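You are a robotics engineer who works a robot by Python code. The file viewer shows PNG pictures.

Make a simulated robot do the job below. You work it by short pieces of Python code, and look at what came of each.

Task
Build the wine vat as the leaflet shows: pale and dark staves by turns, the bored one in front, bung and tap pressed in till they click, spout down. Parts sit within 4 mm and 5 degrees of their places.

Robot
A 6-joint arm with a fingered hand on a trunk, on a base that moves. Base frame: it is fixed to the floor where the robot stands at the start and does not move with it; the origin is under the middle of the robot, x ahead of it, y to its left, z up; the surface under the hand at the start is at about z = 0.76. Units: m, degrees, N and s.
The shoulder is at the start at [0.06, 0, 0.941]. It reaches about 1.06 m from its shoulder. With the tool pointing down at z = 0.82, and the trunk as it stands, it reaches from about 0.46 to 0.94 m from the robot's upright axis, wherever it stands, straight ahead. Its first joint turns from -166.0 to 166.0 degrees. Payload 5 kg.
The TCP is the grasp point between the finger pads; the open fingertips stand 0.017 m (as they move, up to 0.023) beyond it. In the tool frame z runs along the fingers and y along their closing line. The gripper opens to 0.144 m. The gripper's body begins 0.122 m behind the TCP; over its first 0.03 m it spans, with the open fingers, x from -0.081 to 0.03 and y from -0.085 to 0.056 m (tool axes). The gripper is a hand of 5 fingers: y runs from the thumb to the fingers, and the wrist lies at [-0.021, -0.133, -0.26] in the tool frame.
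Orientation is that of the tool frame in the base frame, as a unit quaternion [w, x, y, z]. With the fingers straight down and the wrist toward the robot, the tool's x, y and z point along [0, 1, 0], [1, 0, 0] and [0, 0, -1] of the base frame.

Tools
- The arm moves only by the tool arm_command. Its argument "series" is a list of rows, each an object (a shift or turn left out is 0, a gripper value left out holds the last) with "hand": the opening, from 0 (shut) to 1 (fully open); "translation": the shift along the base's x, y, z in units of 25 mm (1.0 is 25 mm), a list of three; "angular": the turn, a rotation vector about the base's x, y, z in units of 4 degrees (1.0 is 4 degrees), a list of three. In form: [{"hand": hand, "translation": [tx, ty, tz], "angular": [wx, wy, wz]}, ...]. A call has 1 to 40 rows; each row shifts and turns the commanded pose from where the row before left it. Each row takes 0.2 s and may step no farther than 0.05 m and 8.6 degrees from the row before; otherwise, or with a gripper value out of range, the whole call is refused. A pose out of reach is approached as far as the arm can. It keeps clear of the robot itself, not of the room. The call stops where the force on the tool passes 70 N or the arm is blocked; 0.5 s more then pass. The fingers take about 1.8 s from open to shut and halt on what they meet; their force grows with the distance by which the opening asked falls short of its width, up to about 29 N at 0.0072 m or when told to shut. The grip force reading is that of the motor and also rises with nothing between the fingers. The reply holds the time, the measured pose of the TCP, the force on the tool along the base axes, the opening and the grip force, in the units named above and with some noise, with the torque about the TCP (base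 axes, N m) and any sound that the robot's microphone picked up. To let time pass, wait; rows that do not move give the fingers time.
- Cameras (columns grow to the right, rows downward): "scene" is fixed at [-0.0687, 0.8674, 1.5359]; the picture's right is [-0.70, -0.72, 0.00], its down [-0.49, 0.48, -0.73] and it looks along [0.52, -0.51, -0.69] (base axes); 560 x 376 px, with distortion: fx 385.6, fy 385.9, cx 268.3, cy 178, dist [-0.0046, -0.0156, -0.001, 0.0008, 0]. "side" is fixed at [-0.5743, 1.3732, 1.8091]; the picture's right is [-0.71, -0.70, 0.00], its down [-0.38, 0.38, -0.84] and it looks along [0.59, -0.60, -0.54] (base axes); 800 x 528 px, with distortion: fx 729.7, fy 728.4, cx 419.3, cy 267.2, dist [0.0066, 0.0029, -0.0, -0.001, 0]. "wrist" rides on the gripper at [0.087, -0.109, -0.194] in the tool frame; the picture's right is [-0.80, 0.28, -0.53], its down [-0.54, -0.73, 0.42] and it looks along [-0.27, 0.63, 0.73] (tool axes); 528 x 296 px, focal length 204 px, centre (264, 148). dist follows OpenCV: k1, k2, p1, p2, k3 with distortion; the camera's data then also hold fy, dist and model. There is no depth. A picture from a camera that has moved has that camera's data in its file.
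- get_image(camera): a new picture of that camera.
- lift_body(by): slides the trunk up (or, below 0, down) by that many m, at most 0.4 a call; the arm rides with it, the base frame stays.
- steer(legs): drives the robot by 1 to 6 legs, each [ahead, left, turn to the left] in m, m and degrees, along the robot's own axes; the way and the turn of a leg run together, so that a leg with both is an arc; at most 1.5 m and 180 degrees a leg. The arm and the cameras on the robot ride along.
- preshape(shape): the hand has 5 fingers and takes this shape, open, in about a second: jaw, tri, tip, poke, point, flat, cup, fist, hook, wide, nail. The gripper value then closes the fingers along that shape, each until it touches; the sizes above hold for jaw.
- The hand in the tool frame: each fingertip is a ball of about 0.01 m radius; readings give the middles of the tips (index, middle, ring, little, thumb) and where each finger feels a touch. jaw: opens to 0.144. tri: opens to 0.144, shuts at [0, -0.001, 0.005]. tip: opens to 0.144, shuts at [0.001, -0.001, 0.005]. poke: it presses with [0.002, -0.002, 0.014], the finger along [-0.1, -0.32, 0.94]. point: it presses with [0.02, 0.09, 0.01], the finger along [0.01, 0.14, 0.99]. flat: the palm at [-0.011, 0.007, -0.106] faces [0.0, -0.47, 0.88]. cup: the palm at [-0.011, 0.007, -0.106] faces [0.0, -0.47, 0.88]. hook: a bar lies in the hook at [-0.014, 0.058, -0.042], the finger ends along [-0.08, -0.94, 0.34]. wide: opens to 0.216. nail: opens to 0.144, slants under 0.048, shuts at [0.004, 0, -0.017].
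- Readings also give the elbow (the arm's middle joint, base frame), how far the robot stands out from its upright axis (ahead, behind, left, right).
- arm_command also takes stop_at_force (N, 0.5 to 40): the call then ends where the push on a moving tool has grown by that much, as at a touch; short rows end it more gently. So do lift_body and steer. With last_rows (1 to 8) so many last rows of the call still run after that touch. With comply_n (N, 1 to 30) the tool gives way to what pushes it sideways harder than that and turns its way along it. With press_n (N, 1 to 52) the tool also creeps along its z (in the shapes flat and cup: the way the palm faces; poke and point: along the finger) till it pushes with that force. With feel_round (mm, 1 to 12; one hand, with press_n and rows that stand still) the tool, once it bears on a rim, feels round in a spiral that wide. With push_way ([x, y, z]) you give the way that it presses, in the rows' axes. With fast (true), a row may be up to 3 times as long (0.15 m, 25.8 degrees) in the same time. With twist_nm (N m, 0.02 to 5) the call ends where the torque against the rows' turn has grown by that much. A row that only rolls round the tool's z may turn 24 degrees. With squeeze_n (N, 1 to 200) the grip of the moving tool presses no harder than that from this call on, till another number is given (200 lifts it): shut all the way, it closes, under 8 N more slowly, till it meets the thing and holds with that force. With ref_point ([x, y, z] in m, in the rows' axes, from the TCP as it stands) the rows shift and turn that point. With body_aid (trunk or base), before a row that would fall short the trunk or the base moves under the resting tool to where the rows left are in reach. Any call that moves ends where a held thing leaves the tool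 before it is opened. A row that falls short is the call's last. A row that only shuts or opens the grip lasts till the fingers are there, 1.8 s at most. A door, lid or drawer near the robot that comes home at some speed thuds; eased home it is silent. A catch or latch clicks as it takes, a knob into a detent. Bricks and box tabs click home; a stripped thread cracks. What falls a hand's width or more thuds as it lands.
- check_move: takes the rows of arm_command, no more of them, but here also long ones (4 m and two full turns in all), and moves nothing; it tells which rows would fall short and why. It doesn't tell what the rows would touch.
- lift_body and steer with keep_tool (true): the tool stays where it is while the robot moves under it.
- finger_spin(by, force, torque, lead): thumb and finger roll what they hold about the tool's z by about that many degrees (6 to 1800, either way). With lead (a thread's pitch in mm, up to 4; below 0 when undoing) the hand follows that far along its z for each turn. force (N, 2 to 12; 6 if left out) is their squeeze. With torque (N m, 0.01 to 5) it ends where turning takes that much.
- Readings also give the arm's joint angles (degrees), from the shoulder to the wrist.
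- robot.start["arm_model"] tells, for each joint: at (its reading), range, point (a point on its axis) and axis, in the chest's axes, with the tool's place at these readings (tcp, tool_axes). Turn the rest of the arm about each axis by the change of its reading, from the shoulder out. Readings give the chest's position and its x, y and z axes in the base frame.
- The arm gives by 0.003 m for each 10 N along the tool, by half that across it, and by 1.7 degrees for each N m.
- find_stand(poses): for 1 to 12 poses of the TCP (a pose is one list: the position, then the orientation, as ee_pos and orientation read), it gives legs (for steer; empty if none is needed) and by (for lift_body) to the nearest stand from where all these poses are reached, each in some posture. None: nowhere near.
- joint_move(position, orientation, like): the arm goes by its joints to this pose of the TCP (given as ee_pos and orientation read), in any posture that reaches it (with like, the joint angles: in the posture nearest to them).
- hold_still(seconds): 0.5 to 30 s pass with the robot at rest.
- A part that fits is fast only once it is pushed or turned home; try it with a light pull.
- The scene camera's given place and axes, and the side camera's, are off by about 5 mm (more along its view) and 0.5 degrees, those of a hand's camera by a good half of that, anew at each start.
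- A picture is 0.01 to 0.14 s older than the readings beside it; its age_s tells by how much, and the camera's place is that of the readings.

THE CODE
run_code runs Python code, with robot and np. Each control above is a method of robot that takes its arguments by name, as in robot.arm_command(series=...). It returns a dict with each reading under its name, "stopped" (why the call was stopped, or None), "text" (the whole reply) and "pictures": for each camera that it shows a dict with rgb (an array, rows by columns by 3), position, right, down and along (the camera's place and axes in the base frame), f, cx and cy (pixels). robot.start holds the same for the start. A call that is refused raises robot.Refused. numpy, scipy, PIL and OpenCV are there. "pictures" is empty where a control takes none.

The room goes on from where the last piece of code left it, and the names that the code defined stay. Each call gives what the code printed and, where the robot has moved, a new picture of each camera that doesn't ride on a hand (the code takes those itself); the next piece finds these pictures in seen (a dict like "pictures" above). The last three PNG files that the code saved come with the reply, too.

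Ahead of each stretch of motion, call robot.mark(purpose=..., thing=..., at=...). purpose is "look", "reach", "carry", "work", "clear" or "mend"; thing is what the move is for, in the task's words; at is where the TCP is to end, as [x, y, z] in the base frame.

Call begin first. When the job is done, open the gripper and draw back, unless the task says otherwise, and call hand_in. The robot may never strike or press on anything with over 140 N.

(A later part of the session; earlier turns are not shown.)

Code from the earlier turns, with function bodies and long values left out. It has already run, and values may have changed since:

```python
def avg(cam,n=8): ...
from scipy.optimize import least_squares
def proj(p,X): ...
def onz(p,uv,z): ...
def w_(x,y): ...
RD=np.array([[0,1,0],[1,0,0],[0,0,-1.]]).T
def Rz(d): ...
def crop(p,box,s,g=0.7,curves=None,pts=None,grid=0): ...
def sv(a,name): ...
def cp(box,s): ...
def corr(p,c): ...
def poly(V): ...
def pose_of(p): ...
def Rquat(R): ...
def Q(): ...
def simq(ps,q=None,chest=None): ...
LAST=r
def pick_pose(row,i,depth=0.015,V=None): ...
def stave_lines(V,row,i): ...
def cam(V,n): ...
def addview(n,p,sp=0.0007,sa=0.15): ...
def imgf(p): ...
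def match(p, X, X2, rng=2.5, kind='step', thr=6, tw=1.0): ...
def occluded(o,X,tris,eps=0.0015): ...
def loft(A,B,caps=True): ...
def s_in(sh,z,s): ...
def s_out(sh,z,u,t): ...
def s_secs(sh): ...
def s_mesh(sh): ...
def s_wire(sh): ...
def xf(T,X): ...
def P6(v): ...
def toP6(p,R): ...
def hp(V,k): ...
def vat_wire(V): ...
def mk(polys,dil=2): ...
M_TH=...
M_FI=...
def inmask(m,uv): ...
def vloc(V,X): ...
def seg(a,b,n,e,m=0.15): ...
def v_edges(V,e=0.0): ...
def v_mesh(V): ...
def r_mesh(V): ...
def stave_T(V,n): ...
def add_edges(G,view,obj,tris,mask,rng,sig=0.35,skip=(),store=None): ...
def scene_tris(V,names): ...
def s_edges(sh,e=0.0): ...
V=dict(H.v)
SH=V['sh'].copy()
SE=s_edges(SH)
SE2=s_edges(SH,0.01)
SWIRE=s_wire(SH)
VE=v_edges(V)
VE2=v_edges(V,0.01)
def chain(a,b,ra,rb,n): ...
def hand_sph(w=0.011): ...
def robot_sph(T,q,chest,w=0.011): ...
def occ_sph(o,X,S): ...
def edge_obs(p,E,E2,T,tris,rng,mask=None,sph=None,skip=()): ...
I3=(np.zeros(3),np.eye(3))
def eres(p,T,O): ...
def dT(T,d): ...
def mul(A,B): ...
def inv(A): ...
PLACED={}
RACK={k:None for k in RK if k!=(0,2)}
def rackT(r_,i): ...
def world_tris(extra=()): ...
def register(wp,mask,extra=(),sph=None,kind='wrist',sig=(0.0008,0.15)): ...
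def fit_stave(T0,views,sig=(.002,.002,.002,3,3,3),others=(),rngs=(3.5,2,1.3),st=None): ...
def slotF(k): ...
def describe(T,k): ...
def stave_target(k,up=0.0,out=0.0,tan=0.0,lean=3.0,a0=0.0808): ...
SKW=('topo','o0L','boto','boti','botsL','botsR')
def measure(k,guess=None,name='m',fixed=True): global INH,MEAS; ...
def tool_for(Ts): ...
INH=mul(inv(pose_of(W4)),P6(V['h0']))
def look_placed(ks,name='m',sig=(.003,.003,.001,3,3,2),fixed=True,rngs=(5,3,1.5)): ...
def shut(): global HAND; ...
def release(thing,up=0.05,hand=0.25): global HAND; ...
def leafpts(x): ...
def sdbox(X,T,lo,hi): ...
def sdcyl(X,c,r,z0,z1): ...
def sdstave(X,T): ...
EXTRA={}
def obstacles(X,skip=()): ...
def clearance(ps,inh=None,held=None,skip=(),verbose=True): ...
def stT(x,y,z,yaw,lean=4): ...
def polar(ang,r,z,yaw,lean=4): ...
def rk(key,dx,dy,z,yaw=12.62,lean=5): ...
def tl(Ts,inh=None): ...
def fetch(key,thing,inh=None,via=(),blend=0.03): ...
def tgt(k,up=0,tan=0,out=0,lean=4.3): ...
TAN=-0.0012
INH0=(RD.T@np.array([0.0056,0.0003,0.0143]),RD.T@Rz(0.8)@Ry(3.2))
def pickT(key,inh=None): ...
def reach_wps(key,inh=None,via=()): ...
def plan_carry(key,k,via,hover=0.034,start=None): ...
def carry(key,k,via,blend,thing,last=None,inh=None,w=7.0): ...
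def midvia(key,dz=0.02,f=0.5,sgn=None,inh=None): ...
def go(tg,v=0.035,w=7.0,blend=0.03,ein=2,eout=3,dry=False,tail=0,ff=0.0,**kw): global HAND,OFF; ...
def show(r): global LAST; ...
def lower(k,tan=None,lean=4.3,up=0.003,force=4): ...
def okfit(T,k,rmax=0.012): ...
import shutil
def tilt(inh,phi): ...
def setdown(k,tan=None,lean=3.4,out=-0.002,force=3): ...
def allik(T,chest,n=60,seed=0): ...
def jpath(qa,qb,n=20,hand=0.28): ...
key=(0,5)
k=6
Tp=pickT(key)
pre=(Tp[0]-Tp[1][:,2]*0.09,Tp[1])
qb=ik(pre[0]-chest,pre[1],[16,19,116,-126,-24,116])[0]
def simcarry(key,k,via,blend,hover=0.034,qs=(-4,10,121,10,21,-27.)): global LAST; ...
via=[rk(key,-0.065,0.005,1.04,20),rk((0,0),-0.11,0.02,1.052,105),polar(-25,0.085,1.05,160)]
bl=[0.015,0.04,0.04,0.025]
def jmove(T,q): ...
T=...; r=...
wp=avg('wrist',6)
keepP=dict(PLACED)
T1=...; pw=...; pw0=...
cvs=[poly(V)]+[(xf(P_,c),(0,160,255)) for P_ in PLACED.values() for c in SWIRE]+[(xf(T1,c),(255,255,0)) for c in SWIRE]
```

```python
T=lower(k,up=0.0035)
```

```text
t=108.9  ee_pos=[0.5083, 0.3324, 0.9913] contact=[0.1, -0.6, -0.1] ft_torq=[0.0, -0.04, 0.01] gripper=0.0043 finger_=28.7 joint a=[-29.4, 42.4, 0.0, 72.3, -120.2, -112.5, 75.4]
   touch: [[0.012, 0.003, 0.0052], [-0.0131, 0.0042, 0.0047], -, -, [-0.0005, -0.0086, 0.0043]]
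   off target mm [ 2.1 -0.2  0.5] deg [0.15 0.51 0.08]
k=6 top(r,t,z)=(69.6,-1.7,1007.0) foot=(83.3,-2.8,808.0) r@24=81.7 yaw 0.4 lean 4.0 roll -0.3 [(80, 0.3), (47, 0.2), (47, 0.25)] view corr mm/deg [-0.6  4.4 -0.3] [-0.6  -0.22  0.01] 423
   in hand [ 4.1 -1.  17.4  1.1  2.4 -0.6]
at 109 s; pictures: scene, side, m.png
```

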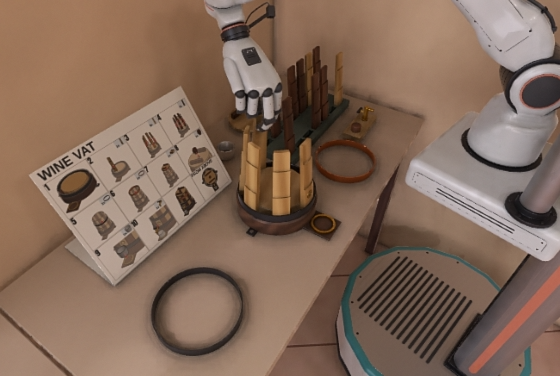

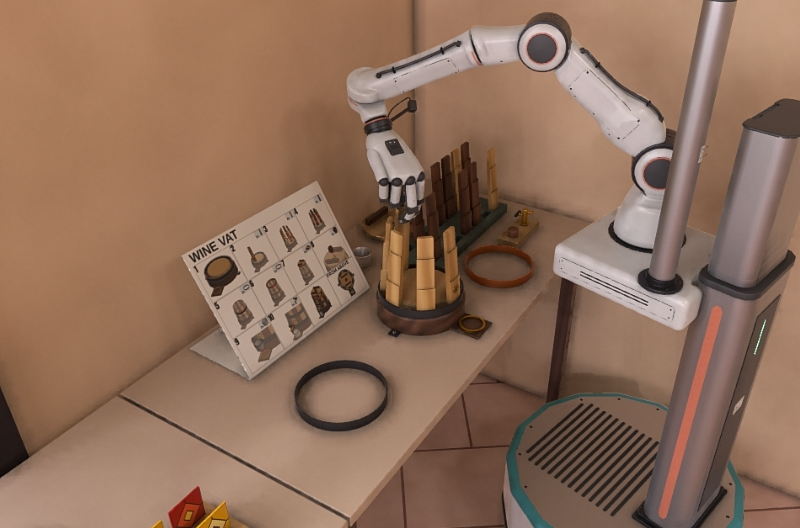

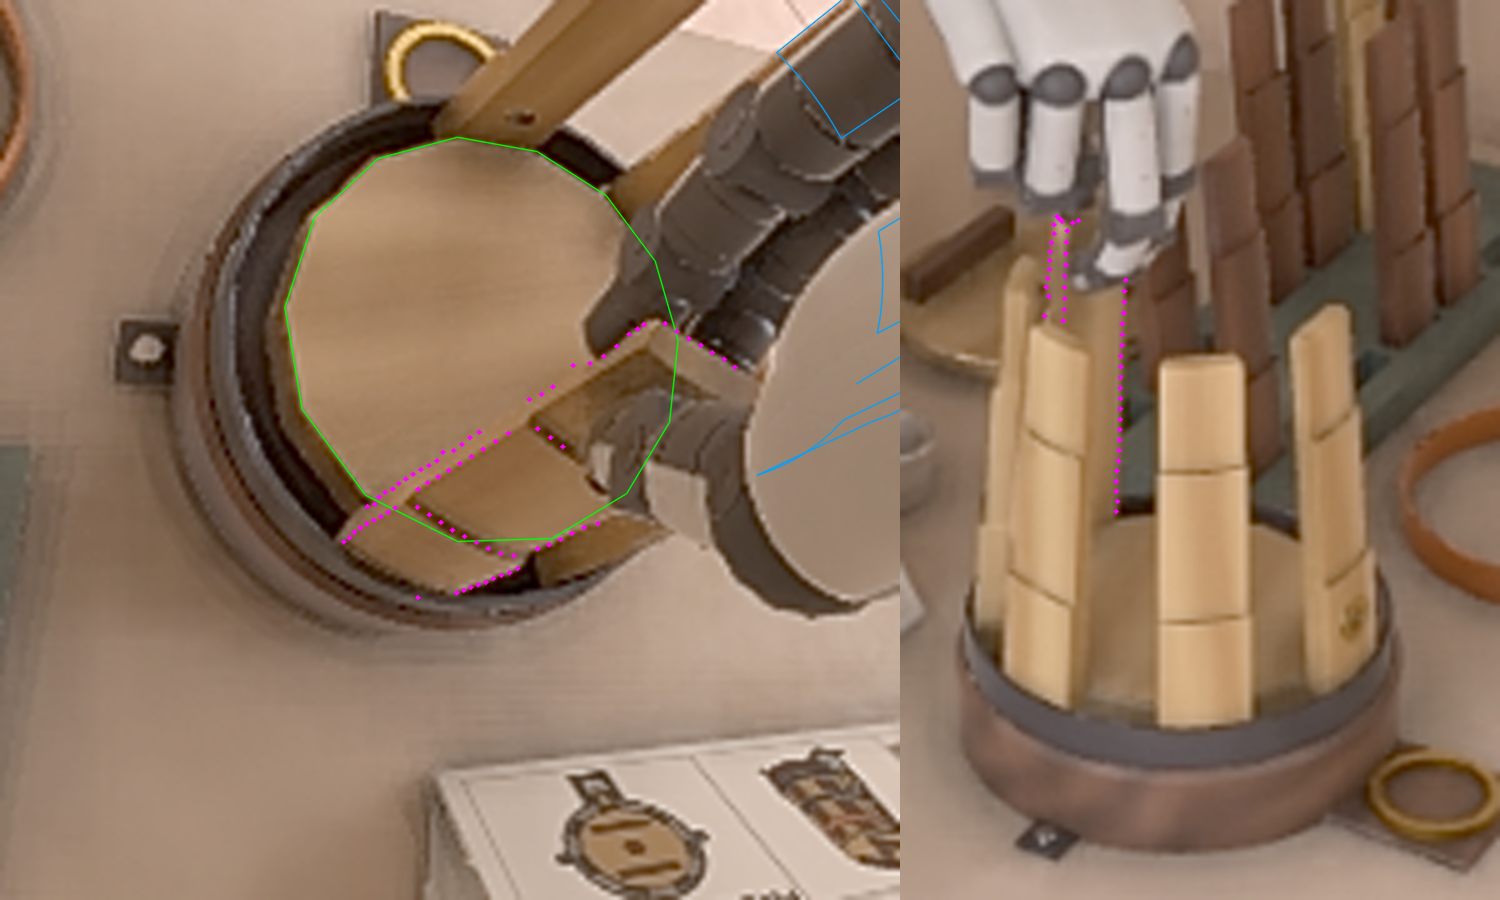

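```python
def rob(r): return np.sign(r)*np.sqrt(np.log1p(r*r))
def register(wp,mask,extra=(),sph=None,kind='wrist',sig=(0.0006,0.12)):
    d=np.zeros(6);tris=world_tris(extra);pr=np.array([sig[0]]*3+[np.radians(sig[1])]*3)
    for rng in (2.5,1.5,1.2):
        p=corr(wp,V[kind]+d)
        O=[(I3,edge_obs(p,VE,VE2,I3,tris,rng,mask,sph,skip=('ringo',)),0.7)]+[(T,edge_obs(p,SE,SE2,T,tris,rng,mask,sph,skip=('topo','botw','boto','boti')),0.4) for T in PLACED.values()]
        f=lambda d:np.concatenate([w*rob(eres(corr(wp,V[kind]+d),T,o)/0.5) for T,o,w in O if len(o)]+[d/pr])
        d=least_squares(f,d,x_scale=pr).x
    return corr(wp,V[kind]+d),d,sum(len(o[1]) for o in O)
def fit_stave(T0,views,sig=(.002,.002,.002,3,3,3),others=(),rngs=(3.5,2,1.3),st=None):
    d=np.zeros(6);sig=np.array(sig)
    for rng in rngs:
        T=dT(T0,d);tris=world_tris([T]+list(others))
        O=[edge_obs(p,SE,SE2,T,tris,rng,m,s,skip=sk) for p,m,s,sk in views]
        f=lambda d:np.concatenate([0.7*rob(eres(v[0],dT(T0,d),o)/(0.4 if rng<3 else 1.0)) for v,o in zip(views,O) if len(o)]+[d/sig])
        r=least_squares(f,d,x_scale=sig);d=r.x
    if st is not None: st+=O
    return dT(T0,d),[(len(o),round(float(np.sqrt(np.mean(eres(v[0],dT(T0,d),o)**2))),2)) for v,o in zip(views,O) if len(o)]
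T=measure(k,fixed=False); T=measure(k)
```

```text
k=6 top(r,t,z)=(68.1,-2.2,1008.4) foot=(83.4,-2.0,809.5) r@24=81.6 yaw -0.3 lean 4.4 roll 0.0 [(79, 0.27)] view corr mm/deg [ 0.5  0.1 -0.3] [-0.01 -0.11 -0.04] 408
   in hand [ 4.1 -2.1 17.2  0.7  2.4 -0.2]
k=6 top(r,t,z)=(67.7,-2.5,1007.8) foot=(83.4,-2.3,809.0) r@24=81.6 yaw -0.3 lean 4.5 roll 0.1 [(81, 0.21), (46, 0.21), (47, 0.28)] view corr mm/deg [ 0.5  0.1 -0.3] [-0.01 -0.11 -0.04] 409
   in hand [ 4.5 -2.4 16.7  0.7  2.5 -0.2]
at 109 s; pictures: m.png
```

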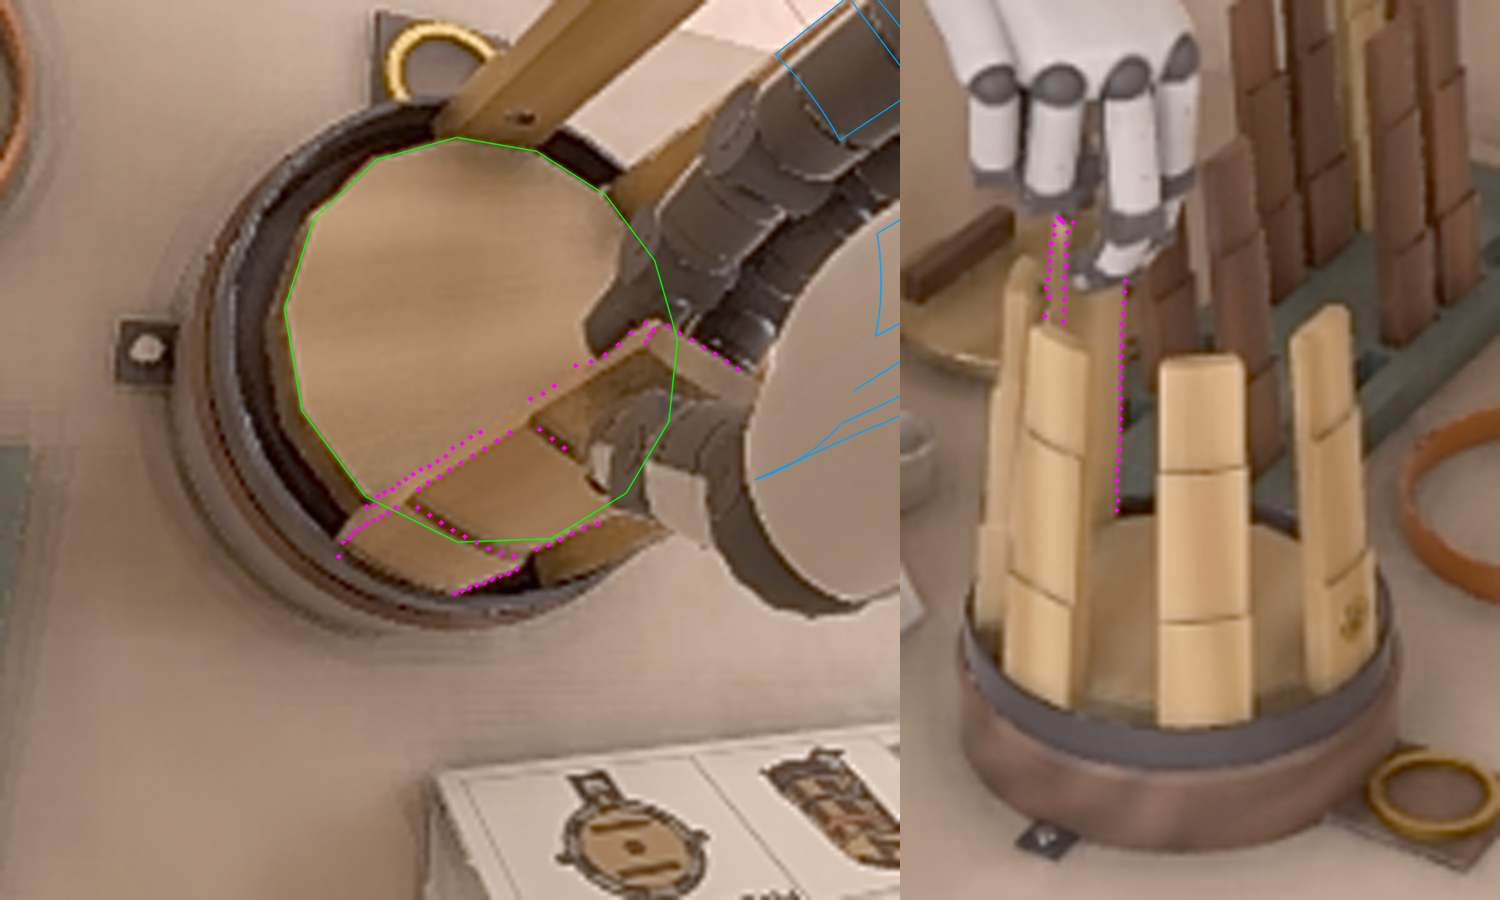

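```python
T=setdown(k,tan=-0.001)
release('pale stave'); PLACED[k]=T; look_placed([k])
key=(0,6);k=4
v0=midvia(key,0.012,0.4,sgn=1)
ps=go(reach_wps(key,via=v0),dry=True,blend=0.04); clearance(ps)
via=[rk(key,-0.065,0.01,1.04,20),polar(-68,0.125,1.052,108)]; bl=[0.015,0.04,0.03]
simcarry(key,k,via,bl,qs=qb)
```

```text
t=110.1 STOP:stopped in row 3: the force on the tool changed by as much as was aske ee_pos=[0.508, 0.3301, 0.9883] contact=[0.5, 0.3, 0.1] ft_torq=[0.03, -0.01, 0.01] gripper=0.0043 finger_=29.0 joint a=[-29.1, 43.2, 0.0, 71.8, -119.7, -113.3, 75.6]
   touch: [[0.0117, 0.0027, 0.005], [-0.0134, 0.0035, 0.0052], -, -, [0.0003, -0.0082, 0.0037]]
   off target mm [-0.2 -0.7  7.3] deg [-0.32 -0.45 -0.19]
k=6 top(r,t,z)=(68.1,-0.9,1004.9) foot=(83.6,-0.8,806.0) r@24=81.8 yaw -0.5 lean 4.5 roll 0.0 [(77, 0.21), (44, 0.21), (47, 0.18)] view corr mm/deg [0.4 0.2 0.2] [ 0.01 -0.11 -0.07] 409
   in hand [ 5.  -2.7 16.   0.4  3.  -0.4]
t=112.7  ee_pos=[0.5067, 0.3306, 1.0375] contact=[0.1, -1.1, 0.2] ft_torq=[0.03, 0.0, -0.02] gripper=0.0348 finger_=0.1 joint a=[-29.2, 40.3, 0.0, 69.5, -115.5, -120.4, 81.6]
k=6 top(r,t,z)=(68.1,-0.6,1004.9) foot=(83.4,-1.0,806.0) r@24=81.6 yaw -0.4 lean 4.4 roll -0.2 [(85, 0.63), (60, 0.27), (53, 0.28)]
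n=27 err=0.0000 minsv=0.057 margin=31 maxstep=6 end=[  22.   23.  110. -125.  -29.  114.]
p6:22 p6:22 p6:19 p6:19 p6:25 p6:39 p6:57 r00:65 r00:67 r00:67 r00:68 r00:69 r00:74 r03:70 r03:67 r03:66 r03:63 r03:61 r03:61 r04:60 r04:59 r04:60 wallR:55 wallR:48 r06:26 r06:11 r06:9 r06:9
n=21 err=0.0000 minsv=0.057 margin=28 maxstep=6 end=[ -20.   19.  105. -118.  -78.   87.]
r16:29/rack:-16 r16:33/rack:-10 wallR:37/rack:6 wallR:39/rack:28 wallR:38/rack:43 wallR:42/rack:59 wallR:55/rack:63 r04:63/r04:55 r04:60/r04:43 r04:61/r04:41 r03:62/r03:39 r03:63/r03:36 r03:75/r03:39 r00:83/r03:49 r00:70/r00:54 r00:68/r00:33 r00:69/r00:27 r00:77/r00:25 p6:55/r00:34 p6:34/vat:17 p6:23/vat:13 p6:19/vat:11
at 113 s; pictures: scene, side, m.png
```

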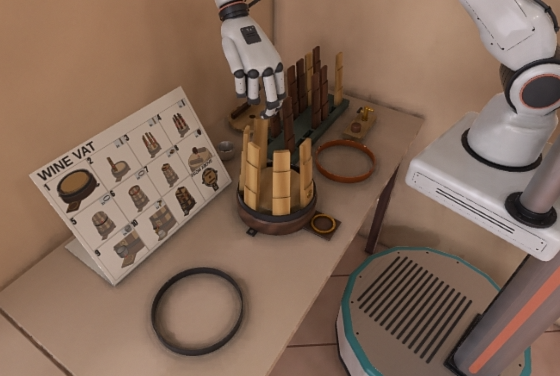

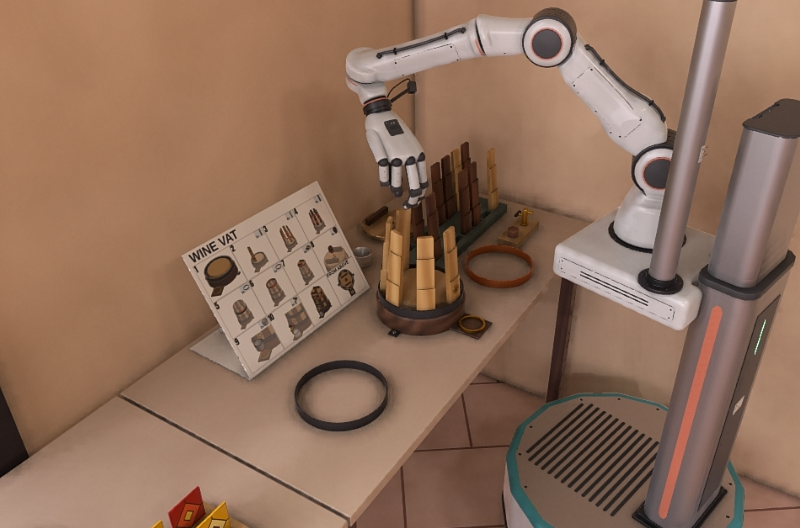

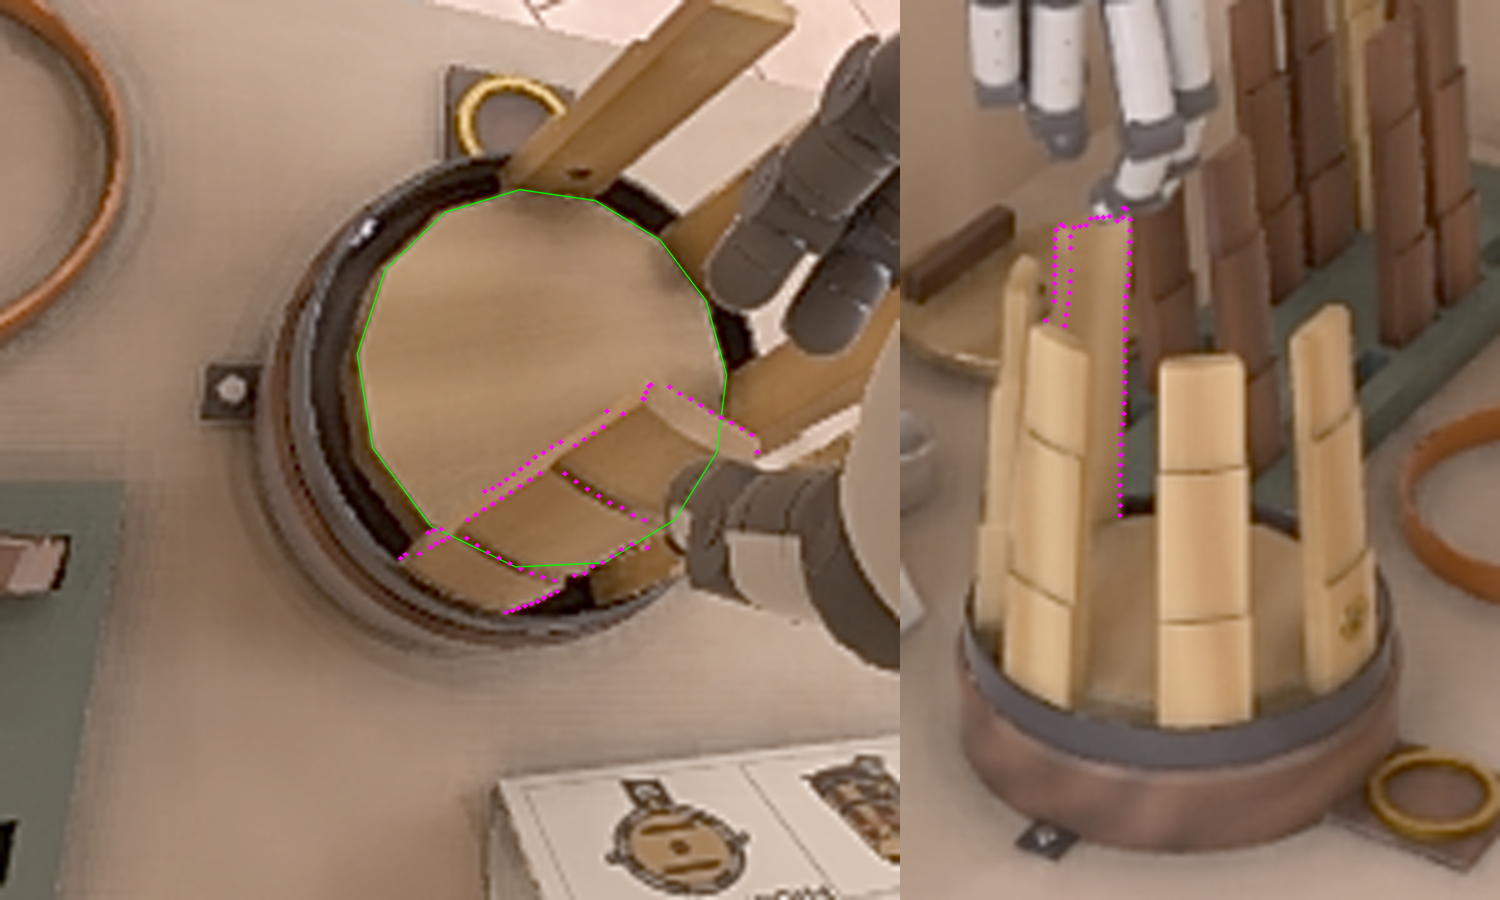

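```python
fetch(key,'pale stave',via=v0,blend=0.04)
T=carry(key,k,via,bl,'pale stave')
shutil.copy('m.png','m0.png')
if okfit(T,k): T=lower(k)
```

```text
t=119.2  ee_pos=[0.6367, -0.137, 0.954] contact=[0.2, -0.4, -0.1] ft_torq=[0.02, 0.04, 0.0] gripper=0.0365 finger_=0.1 joint a=[21.5, 22.1, 0.0, 110.9, -126.0, -28.4, 114.8]
   off target mm [-1.4  1.   2.9] deg [-0.11  0.01  0.05]
t=120.9  ee_pos=[0.6368, -0.137, 0.9537] contact=[-0.2, -0.3, 0.2] ft_torq=[-0.02, -0.03, 0.0] gripper=0.0062 finger_=28.2 joint a=[21.5, 22.2, 0.0, 110.9, -126.0, -28.4, 114.7]
   mean force: [-0.05, 0.11, 0.21] | touch: [[0.0119, 0.0029, 0.0058], [-0.013, 0.0034, 0.0051], -, -, [0.0001, -0.0082, 0.0037]]
t=126.2  ee_pos=[0.4717, 0.281, 1.0214] contact=[-0.8, -1.1, -0.4] ft_torq=[0.0, 0.06, 0.0] gripper=0.0024 finger_=29.0 joint a=[-19.4, 18.8, 0.0, 105.3, -117.6, -78.0, 86.4]
   touch: [[0.0069, 0.0036, 0.0049], [-0.0122, 0.0031, 0.0033], -, -, [-0.0022, -0.0053, 0.0045]]
   off target mm [-0.8 -1.1 -1.7] deg [ 0.39  0.15 -0.23]
k=4 top(r,t,z)=(69.3,-3.1,1036.5) foot=(84.0,-17.4,838.0) r@24=82.2 yaw -0.7 lean 4.2 roll -4.2 [(47, 0.47), (45, 0.67), (50, 0.64)] view corr mm/deg [ 0.3  0.4 -0.2] [ 0.04 -0.03 -0.08] 527
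   in hand [ 5.3 -2.2 15.6  0.5  3.5 -4.1]
at 126 s; pictures: scene, side, m.png, m0.png
```

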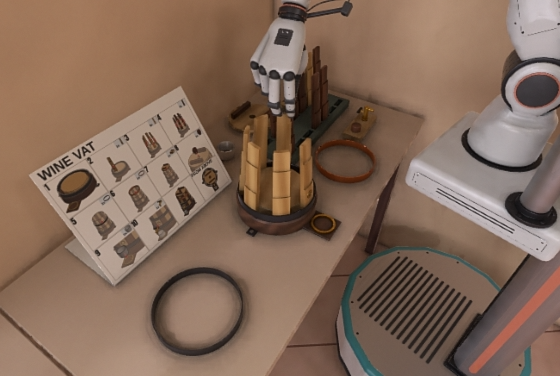

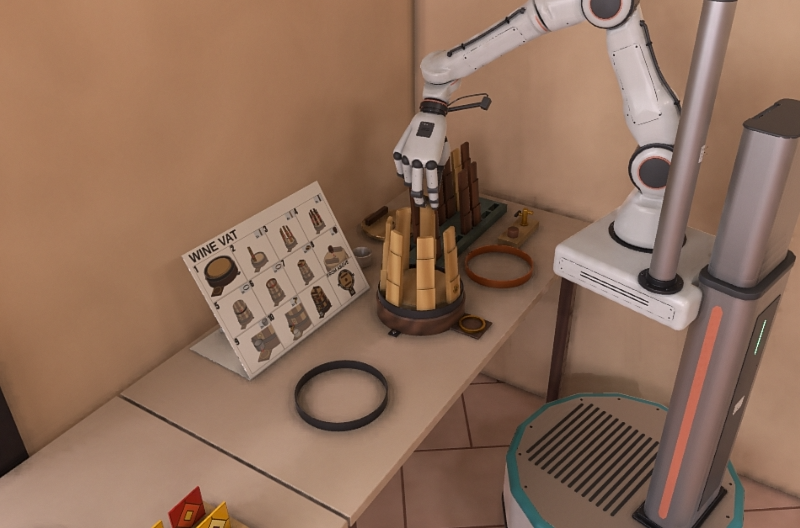

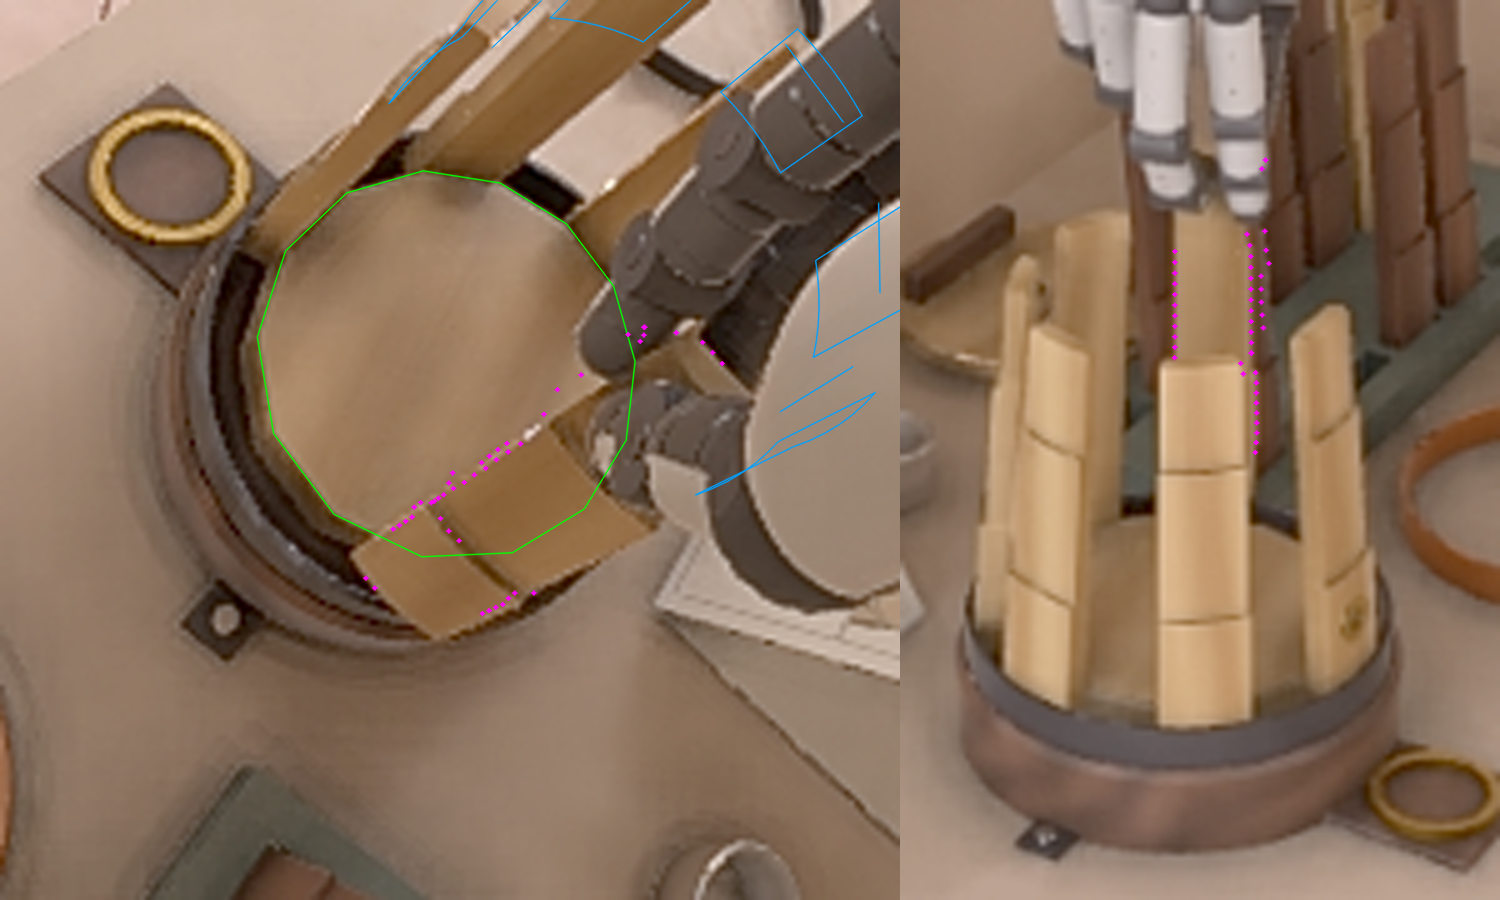

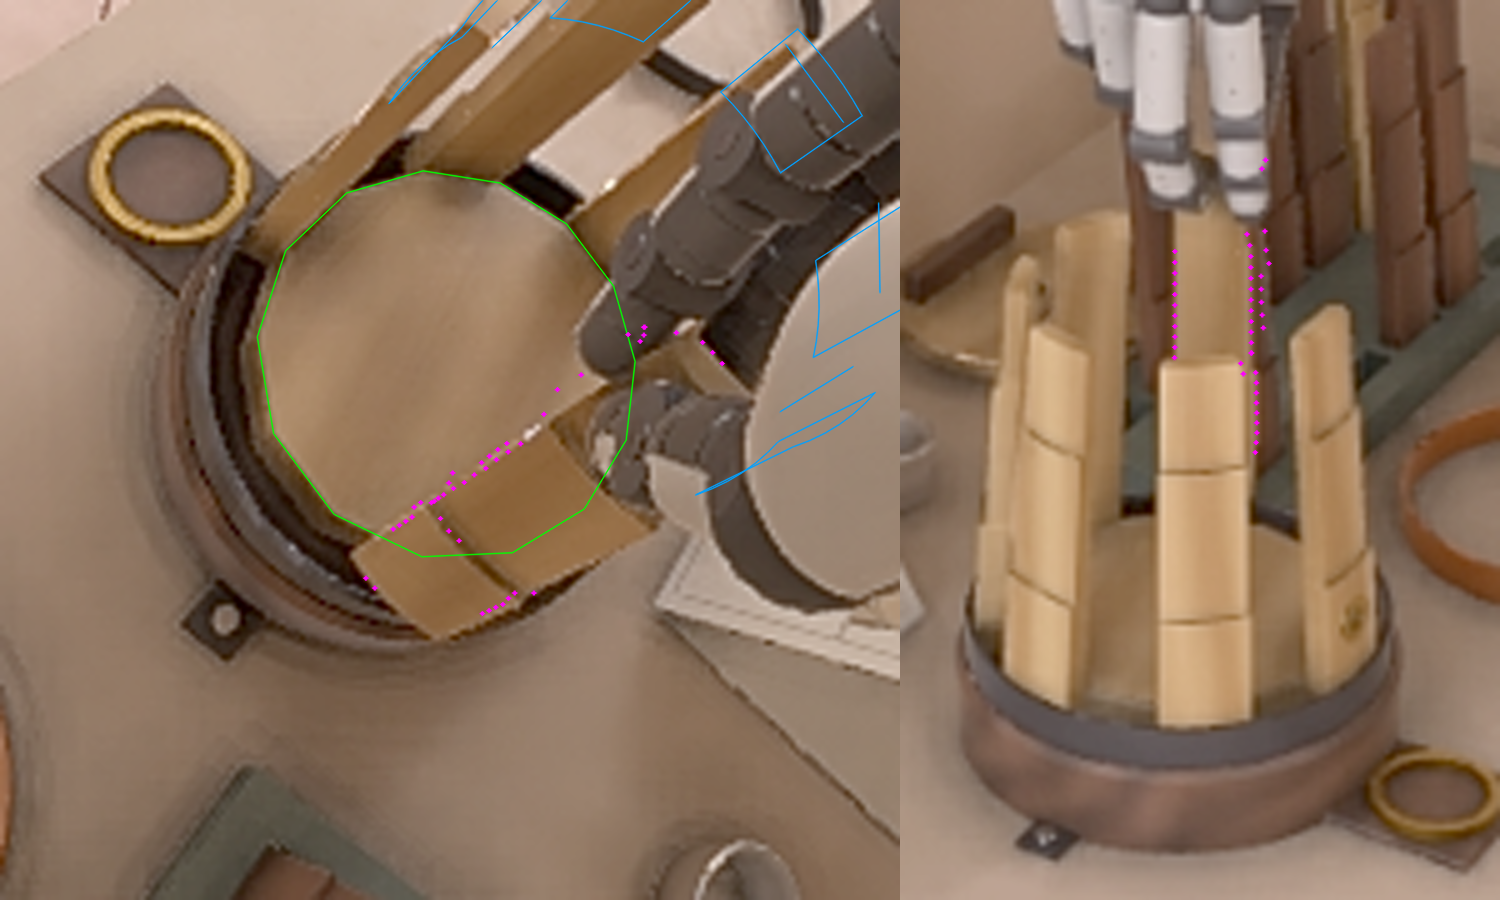

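```python
m5=cp((130,115),5); wp=avg('wrist',6); Tt=pose_of(wp); pw,d,n=register(wp,M_FI,[T])
Xs=np.array([s_in(SH,0,1),s_out(SH,-SH[6],1,SH[4]),s_out(SH,-SH[6],-1,SH[4]),s_out(SH,-SH[7],1,SH[5]),s_out(SH,-SH[7],-1,SH[5]),s_out(SH,-.1925,1,SH[5]),s_out(SH,-.1925,-1,SH[5])])
uv=np.array([m5(*u) for u in [(693,320),(548,425),(655,527),(433,510),(522,598),(352,553),(437,638)]])
T0=mul(Tt,INH0)
r_=least_squares(lambda d:np.concatenate([(proj(pw,xf(dT(T0,d),Xs))-uv).ravel(),[d[2]/0.003]]),np.zeros(6),x_scale=[.001]*3+[1]*3); print(r_.x,np.round(r_.fun,1))
T=measure(k,mul(inv(Tt),dT(T0,r_.x))); print(LAST['fingertips'])
sv(crop(pw,(190,160,300,250),12,0.55,[xf(T,c) for c in SWIRE]),'a.png')
```

```text
[ -0.0004  -0.0126  -0.0012  -1.0043   1.0333 -17.7351] [-0.7  0.9  0.4 -1.   0.9  0.3 -1.4 -1.5  0.8  0.5 -0.5  0.1  0.6  0.6 -0.4]
k=4 top(r,t,z)=(69.5,-13.0,1031.9) foot=(86.8,-16.8,833.2) r@24=84.8 yaw -17.8 lean 4.4 roll -2.6 [(78, 0.32), (40, 0.21), (46, 0.29)] view corr mm/deg [ 0.3  0.4 -0.2] [ 0.04 -0.03 -0.08] 514
   in hand [  5.4 -12.1  11.  -16.6   3.8  -2.3]
[[0.0132, 0.0073, 0.0051], [-0.014, 0.0098, 0.0051], [-0.0347, -0.0056, -0.0925], [-0.0526, -0.0077, -0.1006], [-0.0003, -0.013, 0.0036]]
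at 126 s; pictures: m.png, a.png
```

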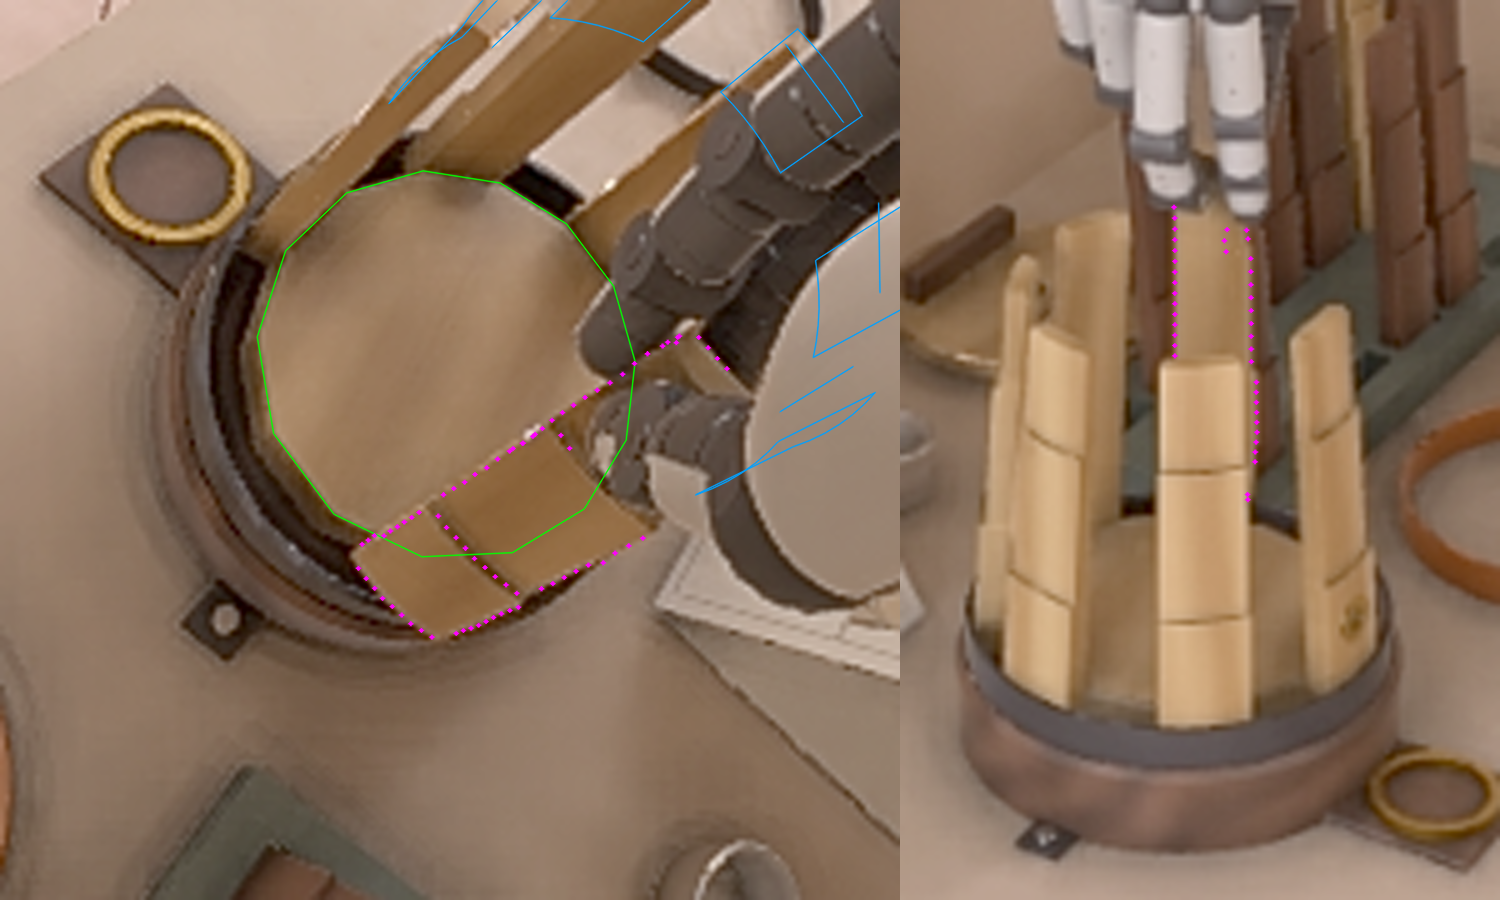

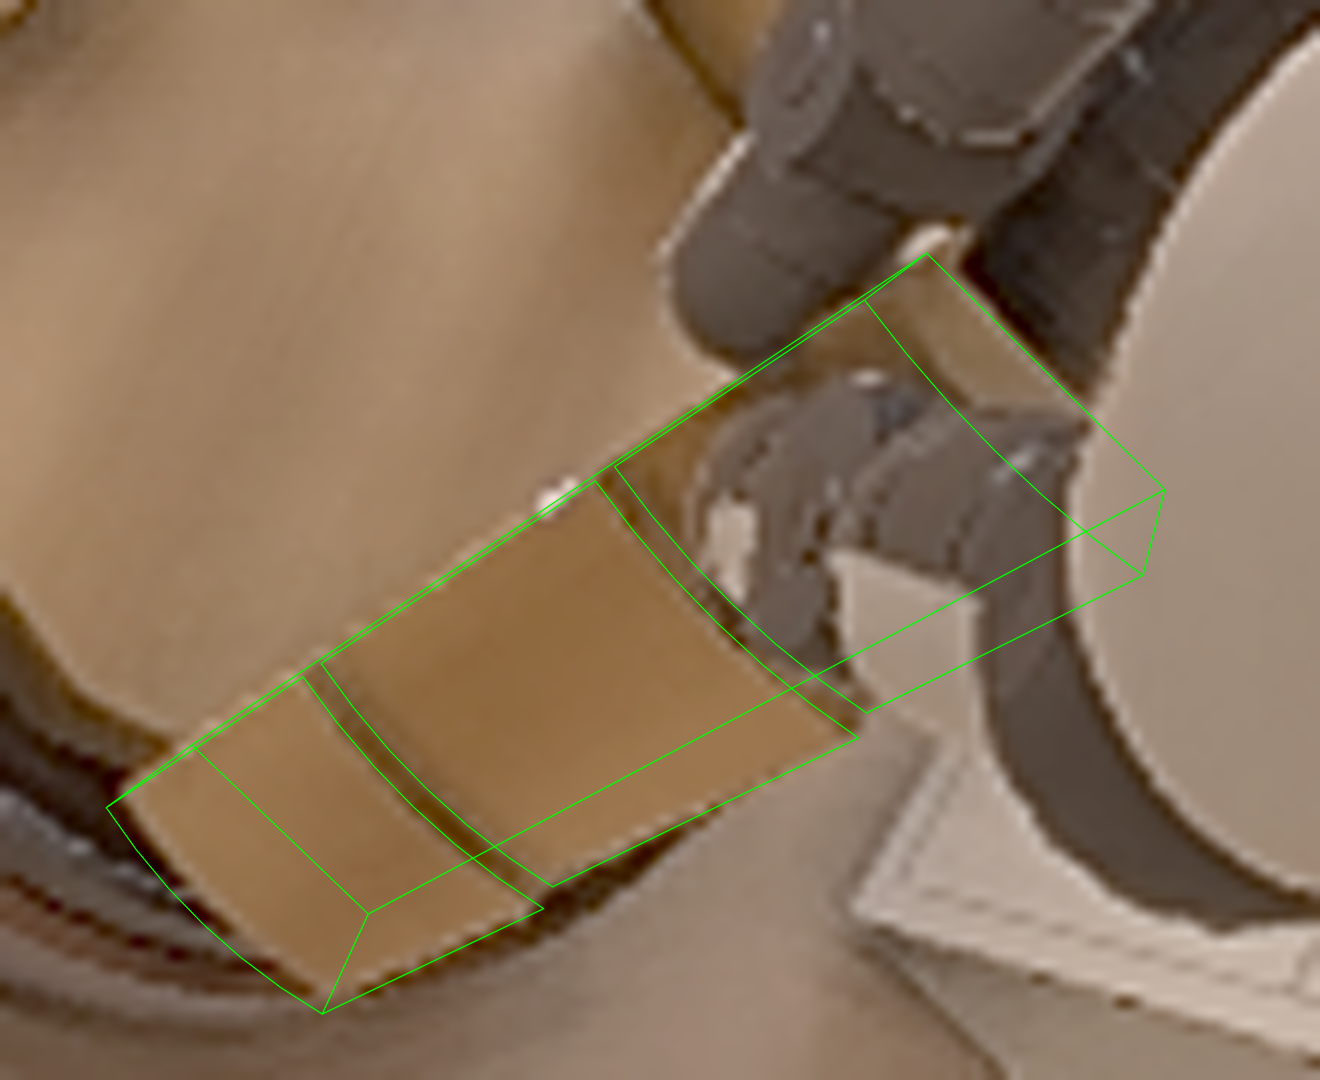

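```python
robot.mark(purpose='mend',thing='pale stave',at=[float(x) for x in tool_for(tgt(k,0,TAN))[0]])
tg=[tool_for(tgt(k,0.029,TAN,-0.0003)),tool_for(tgt(k,0.008,TAN))]
ps=go(tg,v=0.005,w=4.5,ein=0,eout=0,blend=0.002,dry=True); clearance(ps,INH)
go(tg,v=0.005,w=4.5,ein=0,eout=0,blend=0.002,stop_at_force=4)
T=measure(k)
```

```text
n=8 err=0.0000 minsv=0.113 margin=42 maxstep=4 end=[ -21.   26.   98. -119.  -90.   81.]
p6:20/vat:5 p6:23/vat:5 p6:27/vat:5 p6:30/vat:6 p6:34/vat:5 p6:33/vat:0 p6:33/vat:-4 p6:33/vat:-9 p6:33/vat:-14
t=128.2 STOP:stopped in row 7: the force on the tool changed by as much as was aske ee_pos=[0.4629, 0.2741, 1.0153] contact=[-0.4, 0.3, 0.7] ft_torq=[-0.02, 0.0, -0.02] gripper=0.0007 finger_=29.0 joint a=[-21.0, 24.9, 0.0, 97.8, -118.5, -92.1, 83.0]
   touch: [-, [-0.0101, 0.0035, 0.0047], -, -, [-0.0002, -0.0042, 0.0043]]
   off target mm [ 0.1  0.4 14.7] deg [-0.27 -0.38  0.24]
k=4 top(r,t,z)=(68.2,-9.2,1025.8) foot=(88.2,13.2,828.5) r@24=85.9 yaw -6.8 lean 6.5 roll 5.7 [(84, 0.42), (67, 0.29), (71, 0.24)] view corr mm/deg [ 0.1  0.4 -0.2] [ 0.03  0.02 -0.1 ] 446
   in hand [  2.4 -19.8  11.7 -23.7   5.3   3.7]
at 128 s; pictures: scene, side, m.png
```

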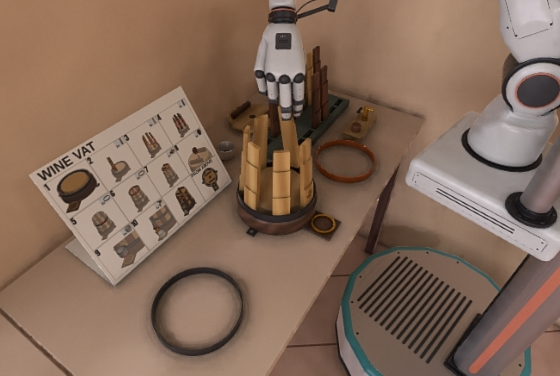

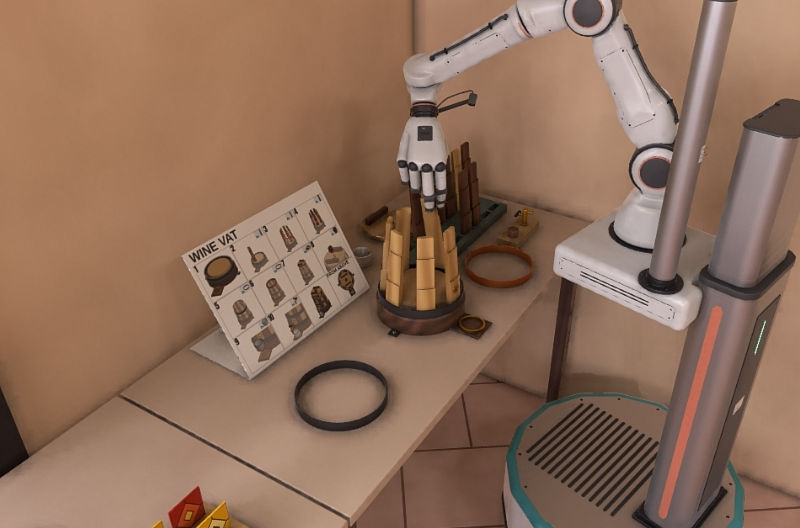

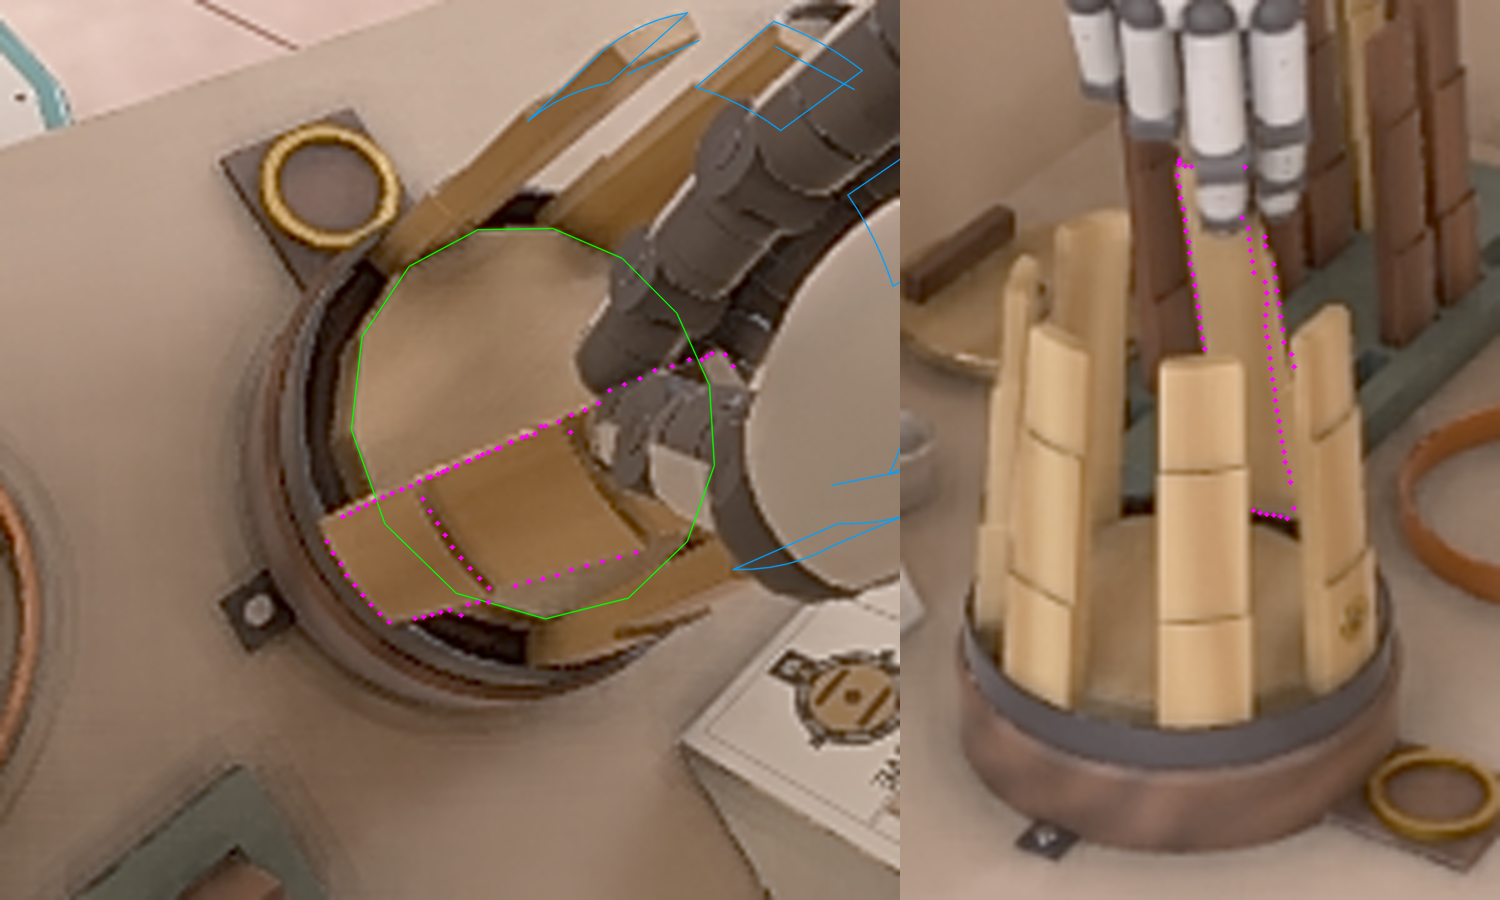

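```python
print(LAST['text'])
Tt,Tc,_=MEAS; Ti=mul(inv(Tc),T)
zc=-(0.0045+0.0117)
ring=np.vstack([s_in(SH,zc,1),s_in(SH,zc,-1),s_out(SH,zc,np.linspace(-1,1,5),SH[3])]); print(np.round(xf(Ti,ring)*1e3,1))
foot=np.vstack([s_in(SH,-.1995,1),s_in(SH,-.1995,-1),s_out(SH,-.1995,np.array([-1,0,1]),.0135)]); Fw=xf(T,foot); print(np.round(np.c_[np.linalg.norm(Fw[:,:2]-V['vat'][:2],axis=1),Fw[:,2]]*1e3,1))
wp=avg('wrist',6); sv(crop(corr(wp,V['wrist']),(220,160,300,240),14,0.5),'a.png')
```

```text
clock: 128.2
ee_pos: [0.4629, 0.2741, 1.0153]
orientation: [-0.018, -0.363, 0.932, -0.009]
contact_force: [-0.4, 0.3, 0.7]
ft_torque: [-0.02, 0.0, -0.02]
gripper_width: 0.0007
finger_force: 29.0
shape: tri
fingertips: [[0.0118, 0.0009, 0.0043], [-0.0125, 0.0112, 0.0058], [-0.0347, -0.0056, -0.0925], [-0.0526, -0.0077, -0.1006], [0.0012, -0.0108, 0.0032]]
touch: [-, [-0.0101, 0.0035, 0.0047], -, -, [-0.0002, -0.0042, 0.0043]]
joint angles: [-21.0, 24.9, 0.0, 97.8, -118.5, -92.1, 83.0]
elbow: [0.2332, 0.0681, 1.4678]
joints allow a turn about the tool's z of: [90.0, -130.0]
trunk travel left (down, up): [-0.569, 0.021]
robot x, y, heading: [-0.0006, -0.0022, -0.2]
stands out: [0.64, 0.319, 0.363, 0.319]
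chest position: [0.0007, 0.0008, 1.1591]
chest axes: [[1.0, 0.0, -0.0009], [0.0, 1.0, -0.0011], [0.0009, 0.0011, 1.0]]
stopped in row 7: the force on the tool changed by as much as was asked; the commanded pose now lies on the row's line, as far along as the tool got
[[ -3.3   8.1   3.4]
 [-33.2  -5.2   5.5]
 [-31.4 -14.6   4.7]
 [-22.4 -12.1   4. ]
 [-13.8  -8.8   3.4]
 [ -5.5  -4.6   2.8]
 [  2.4   0.5   2.3]]
[[ 91.4 830.4]
 [ 90.8 826.7]
 [104.6 827.9]
 [105.  830.3]
 [105.2 832.2]]
at 128 s; pictures: a.png
```

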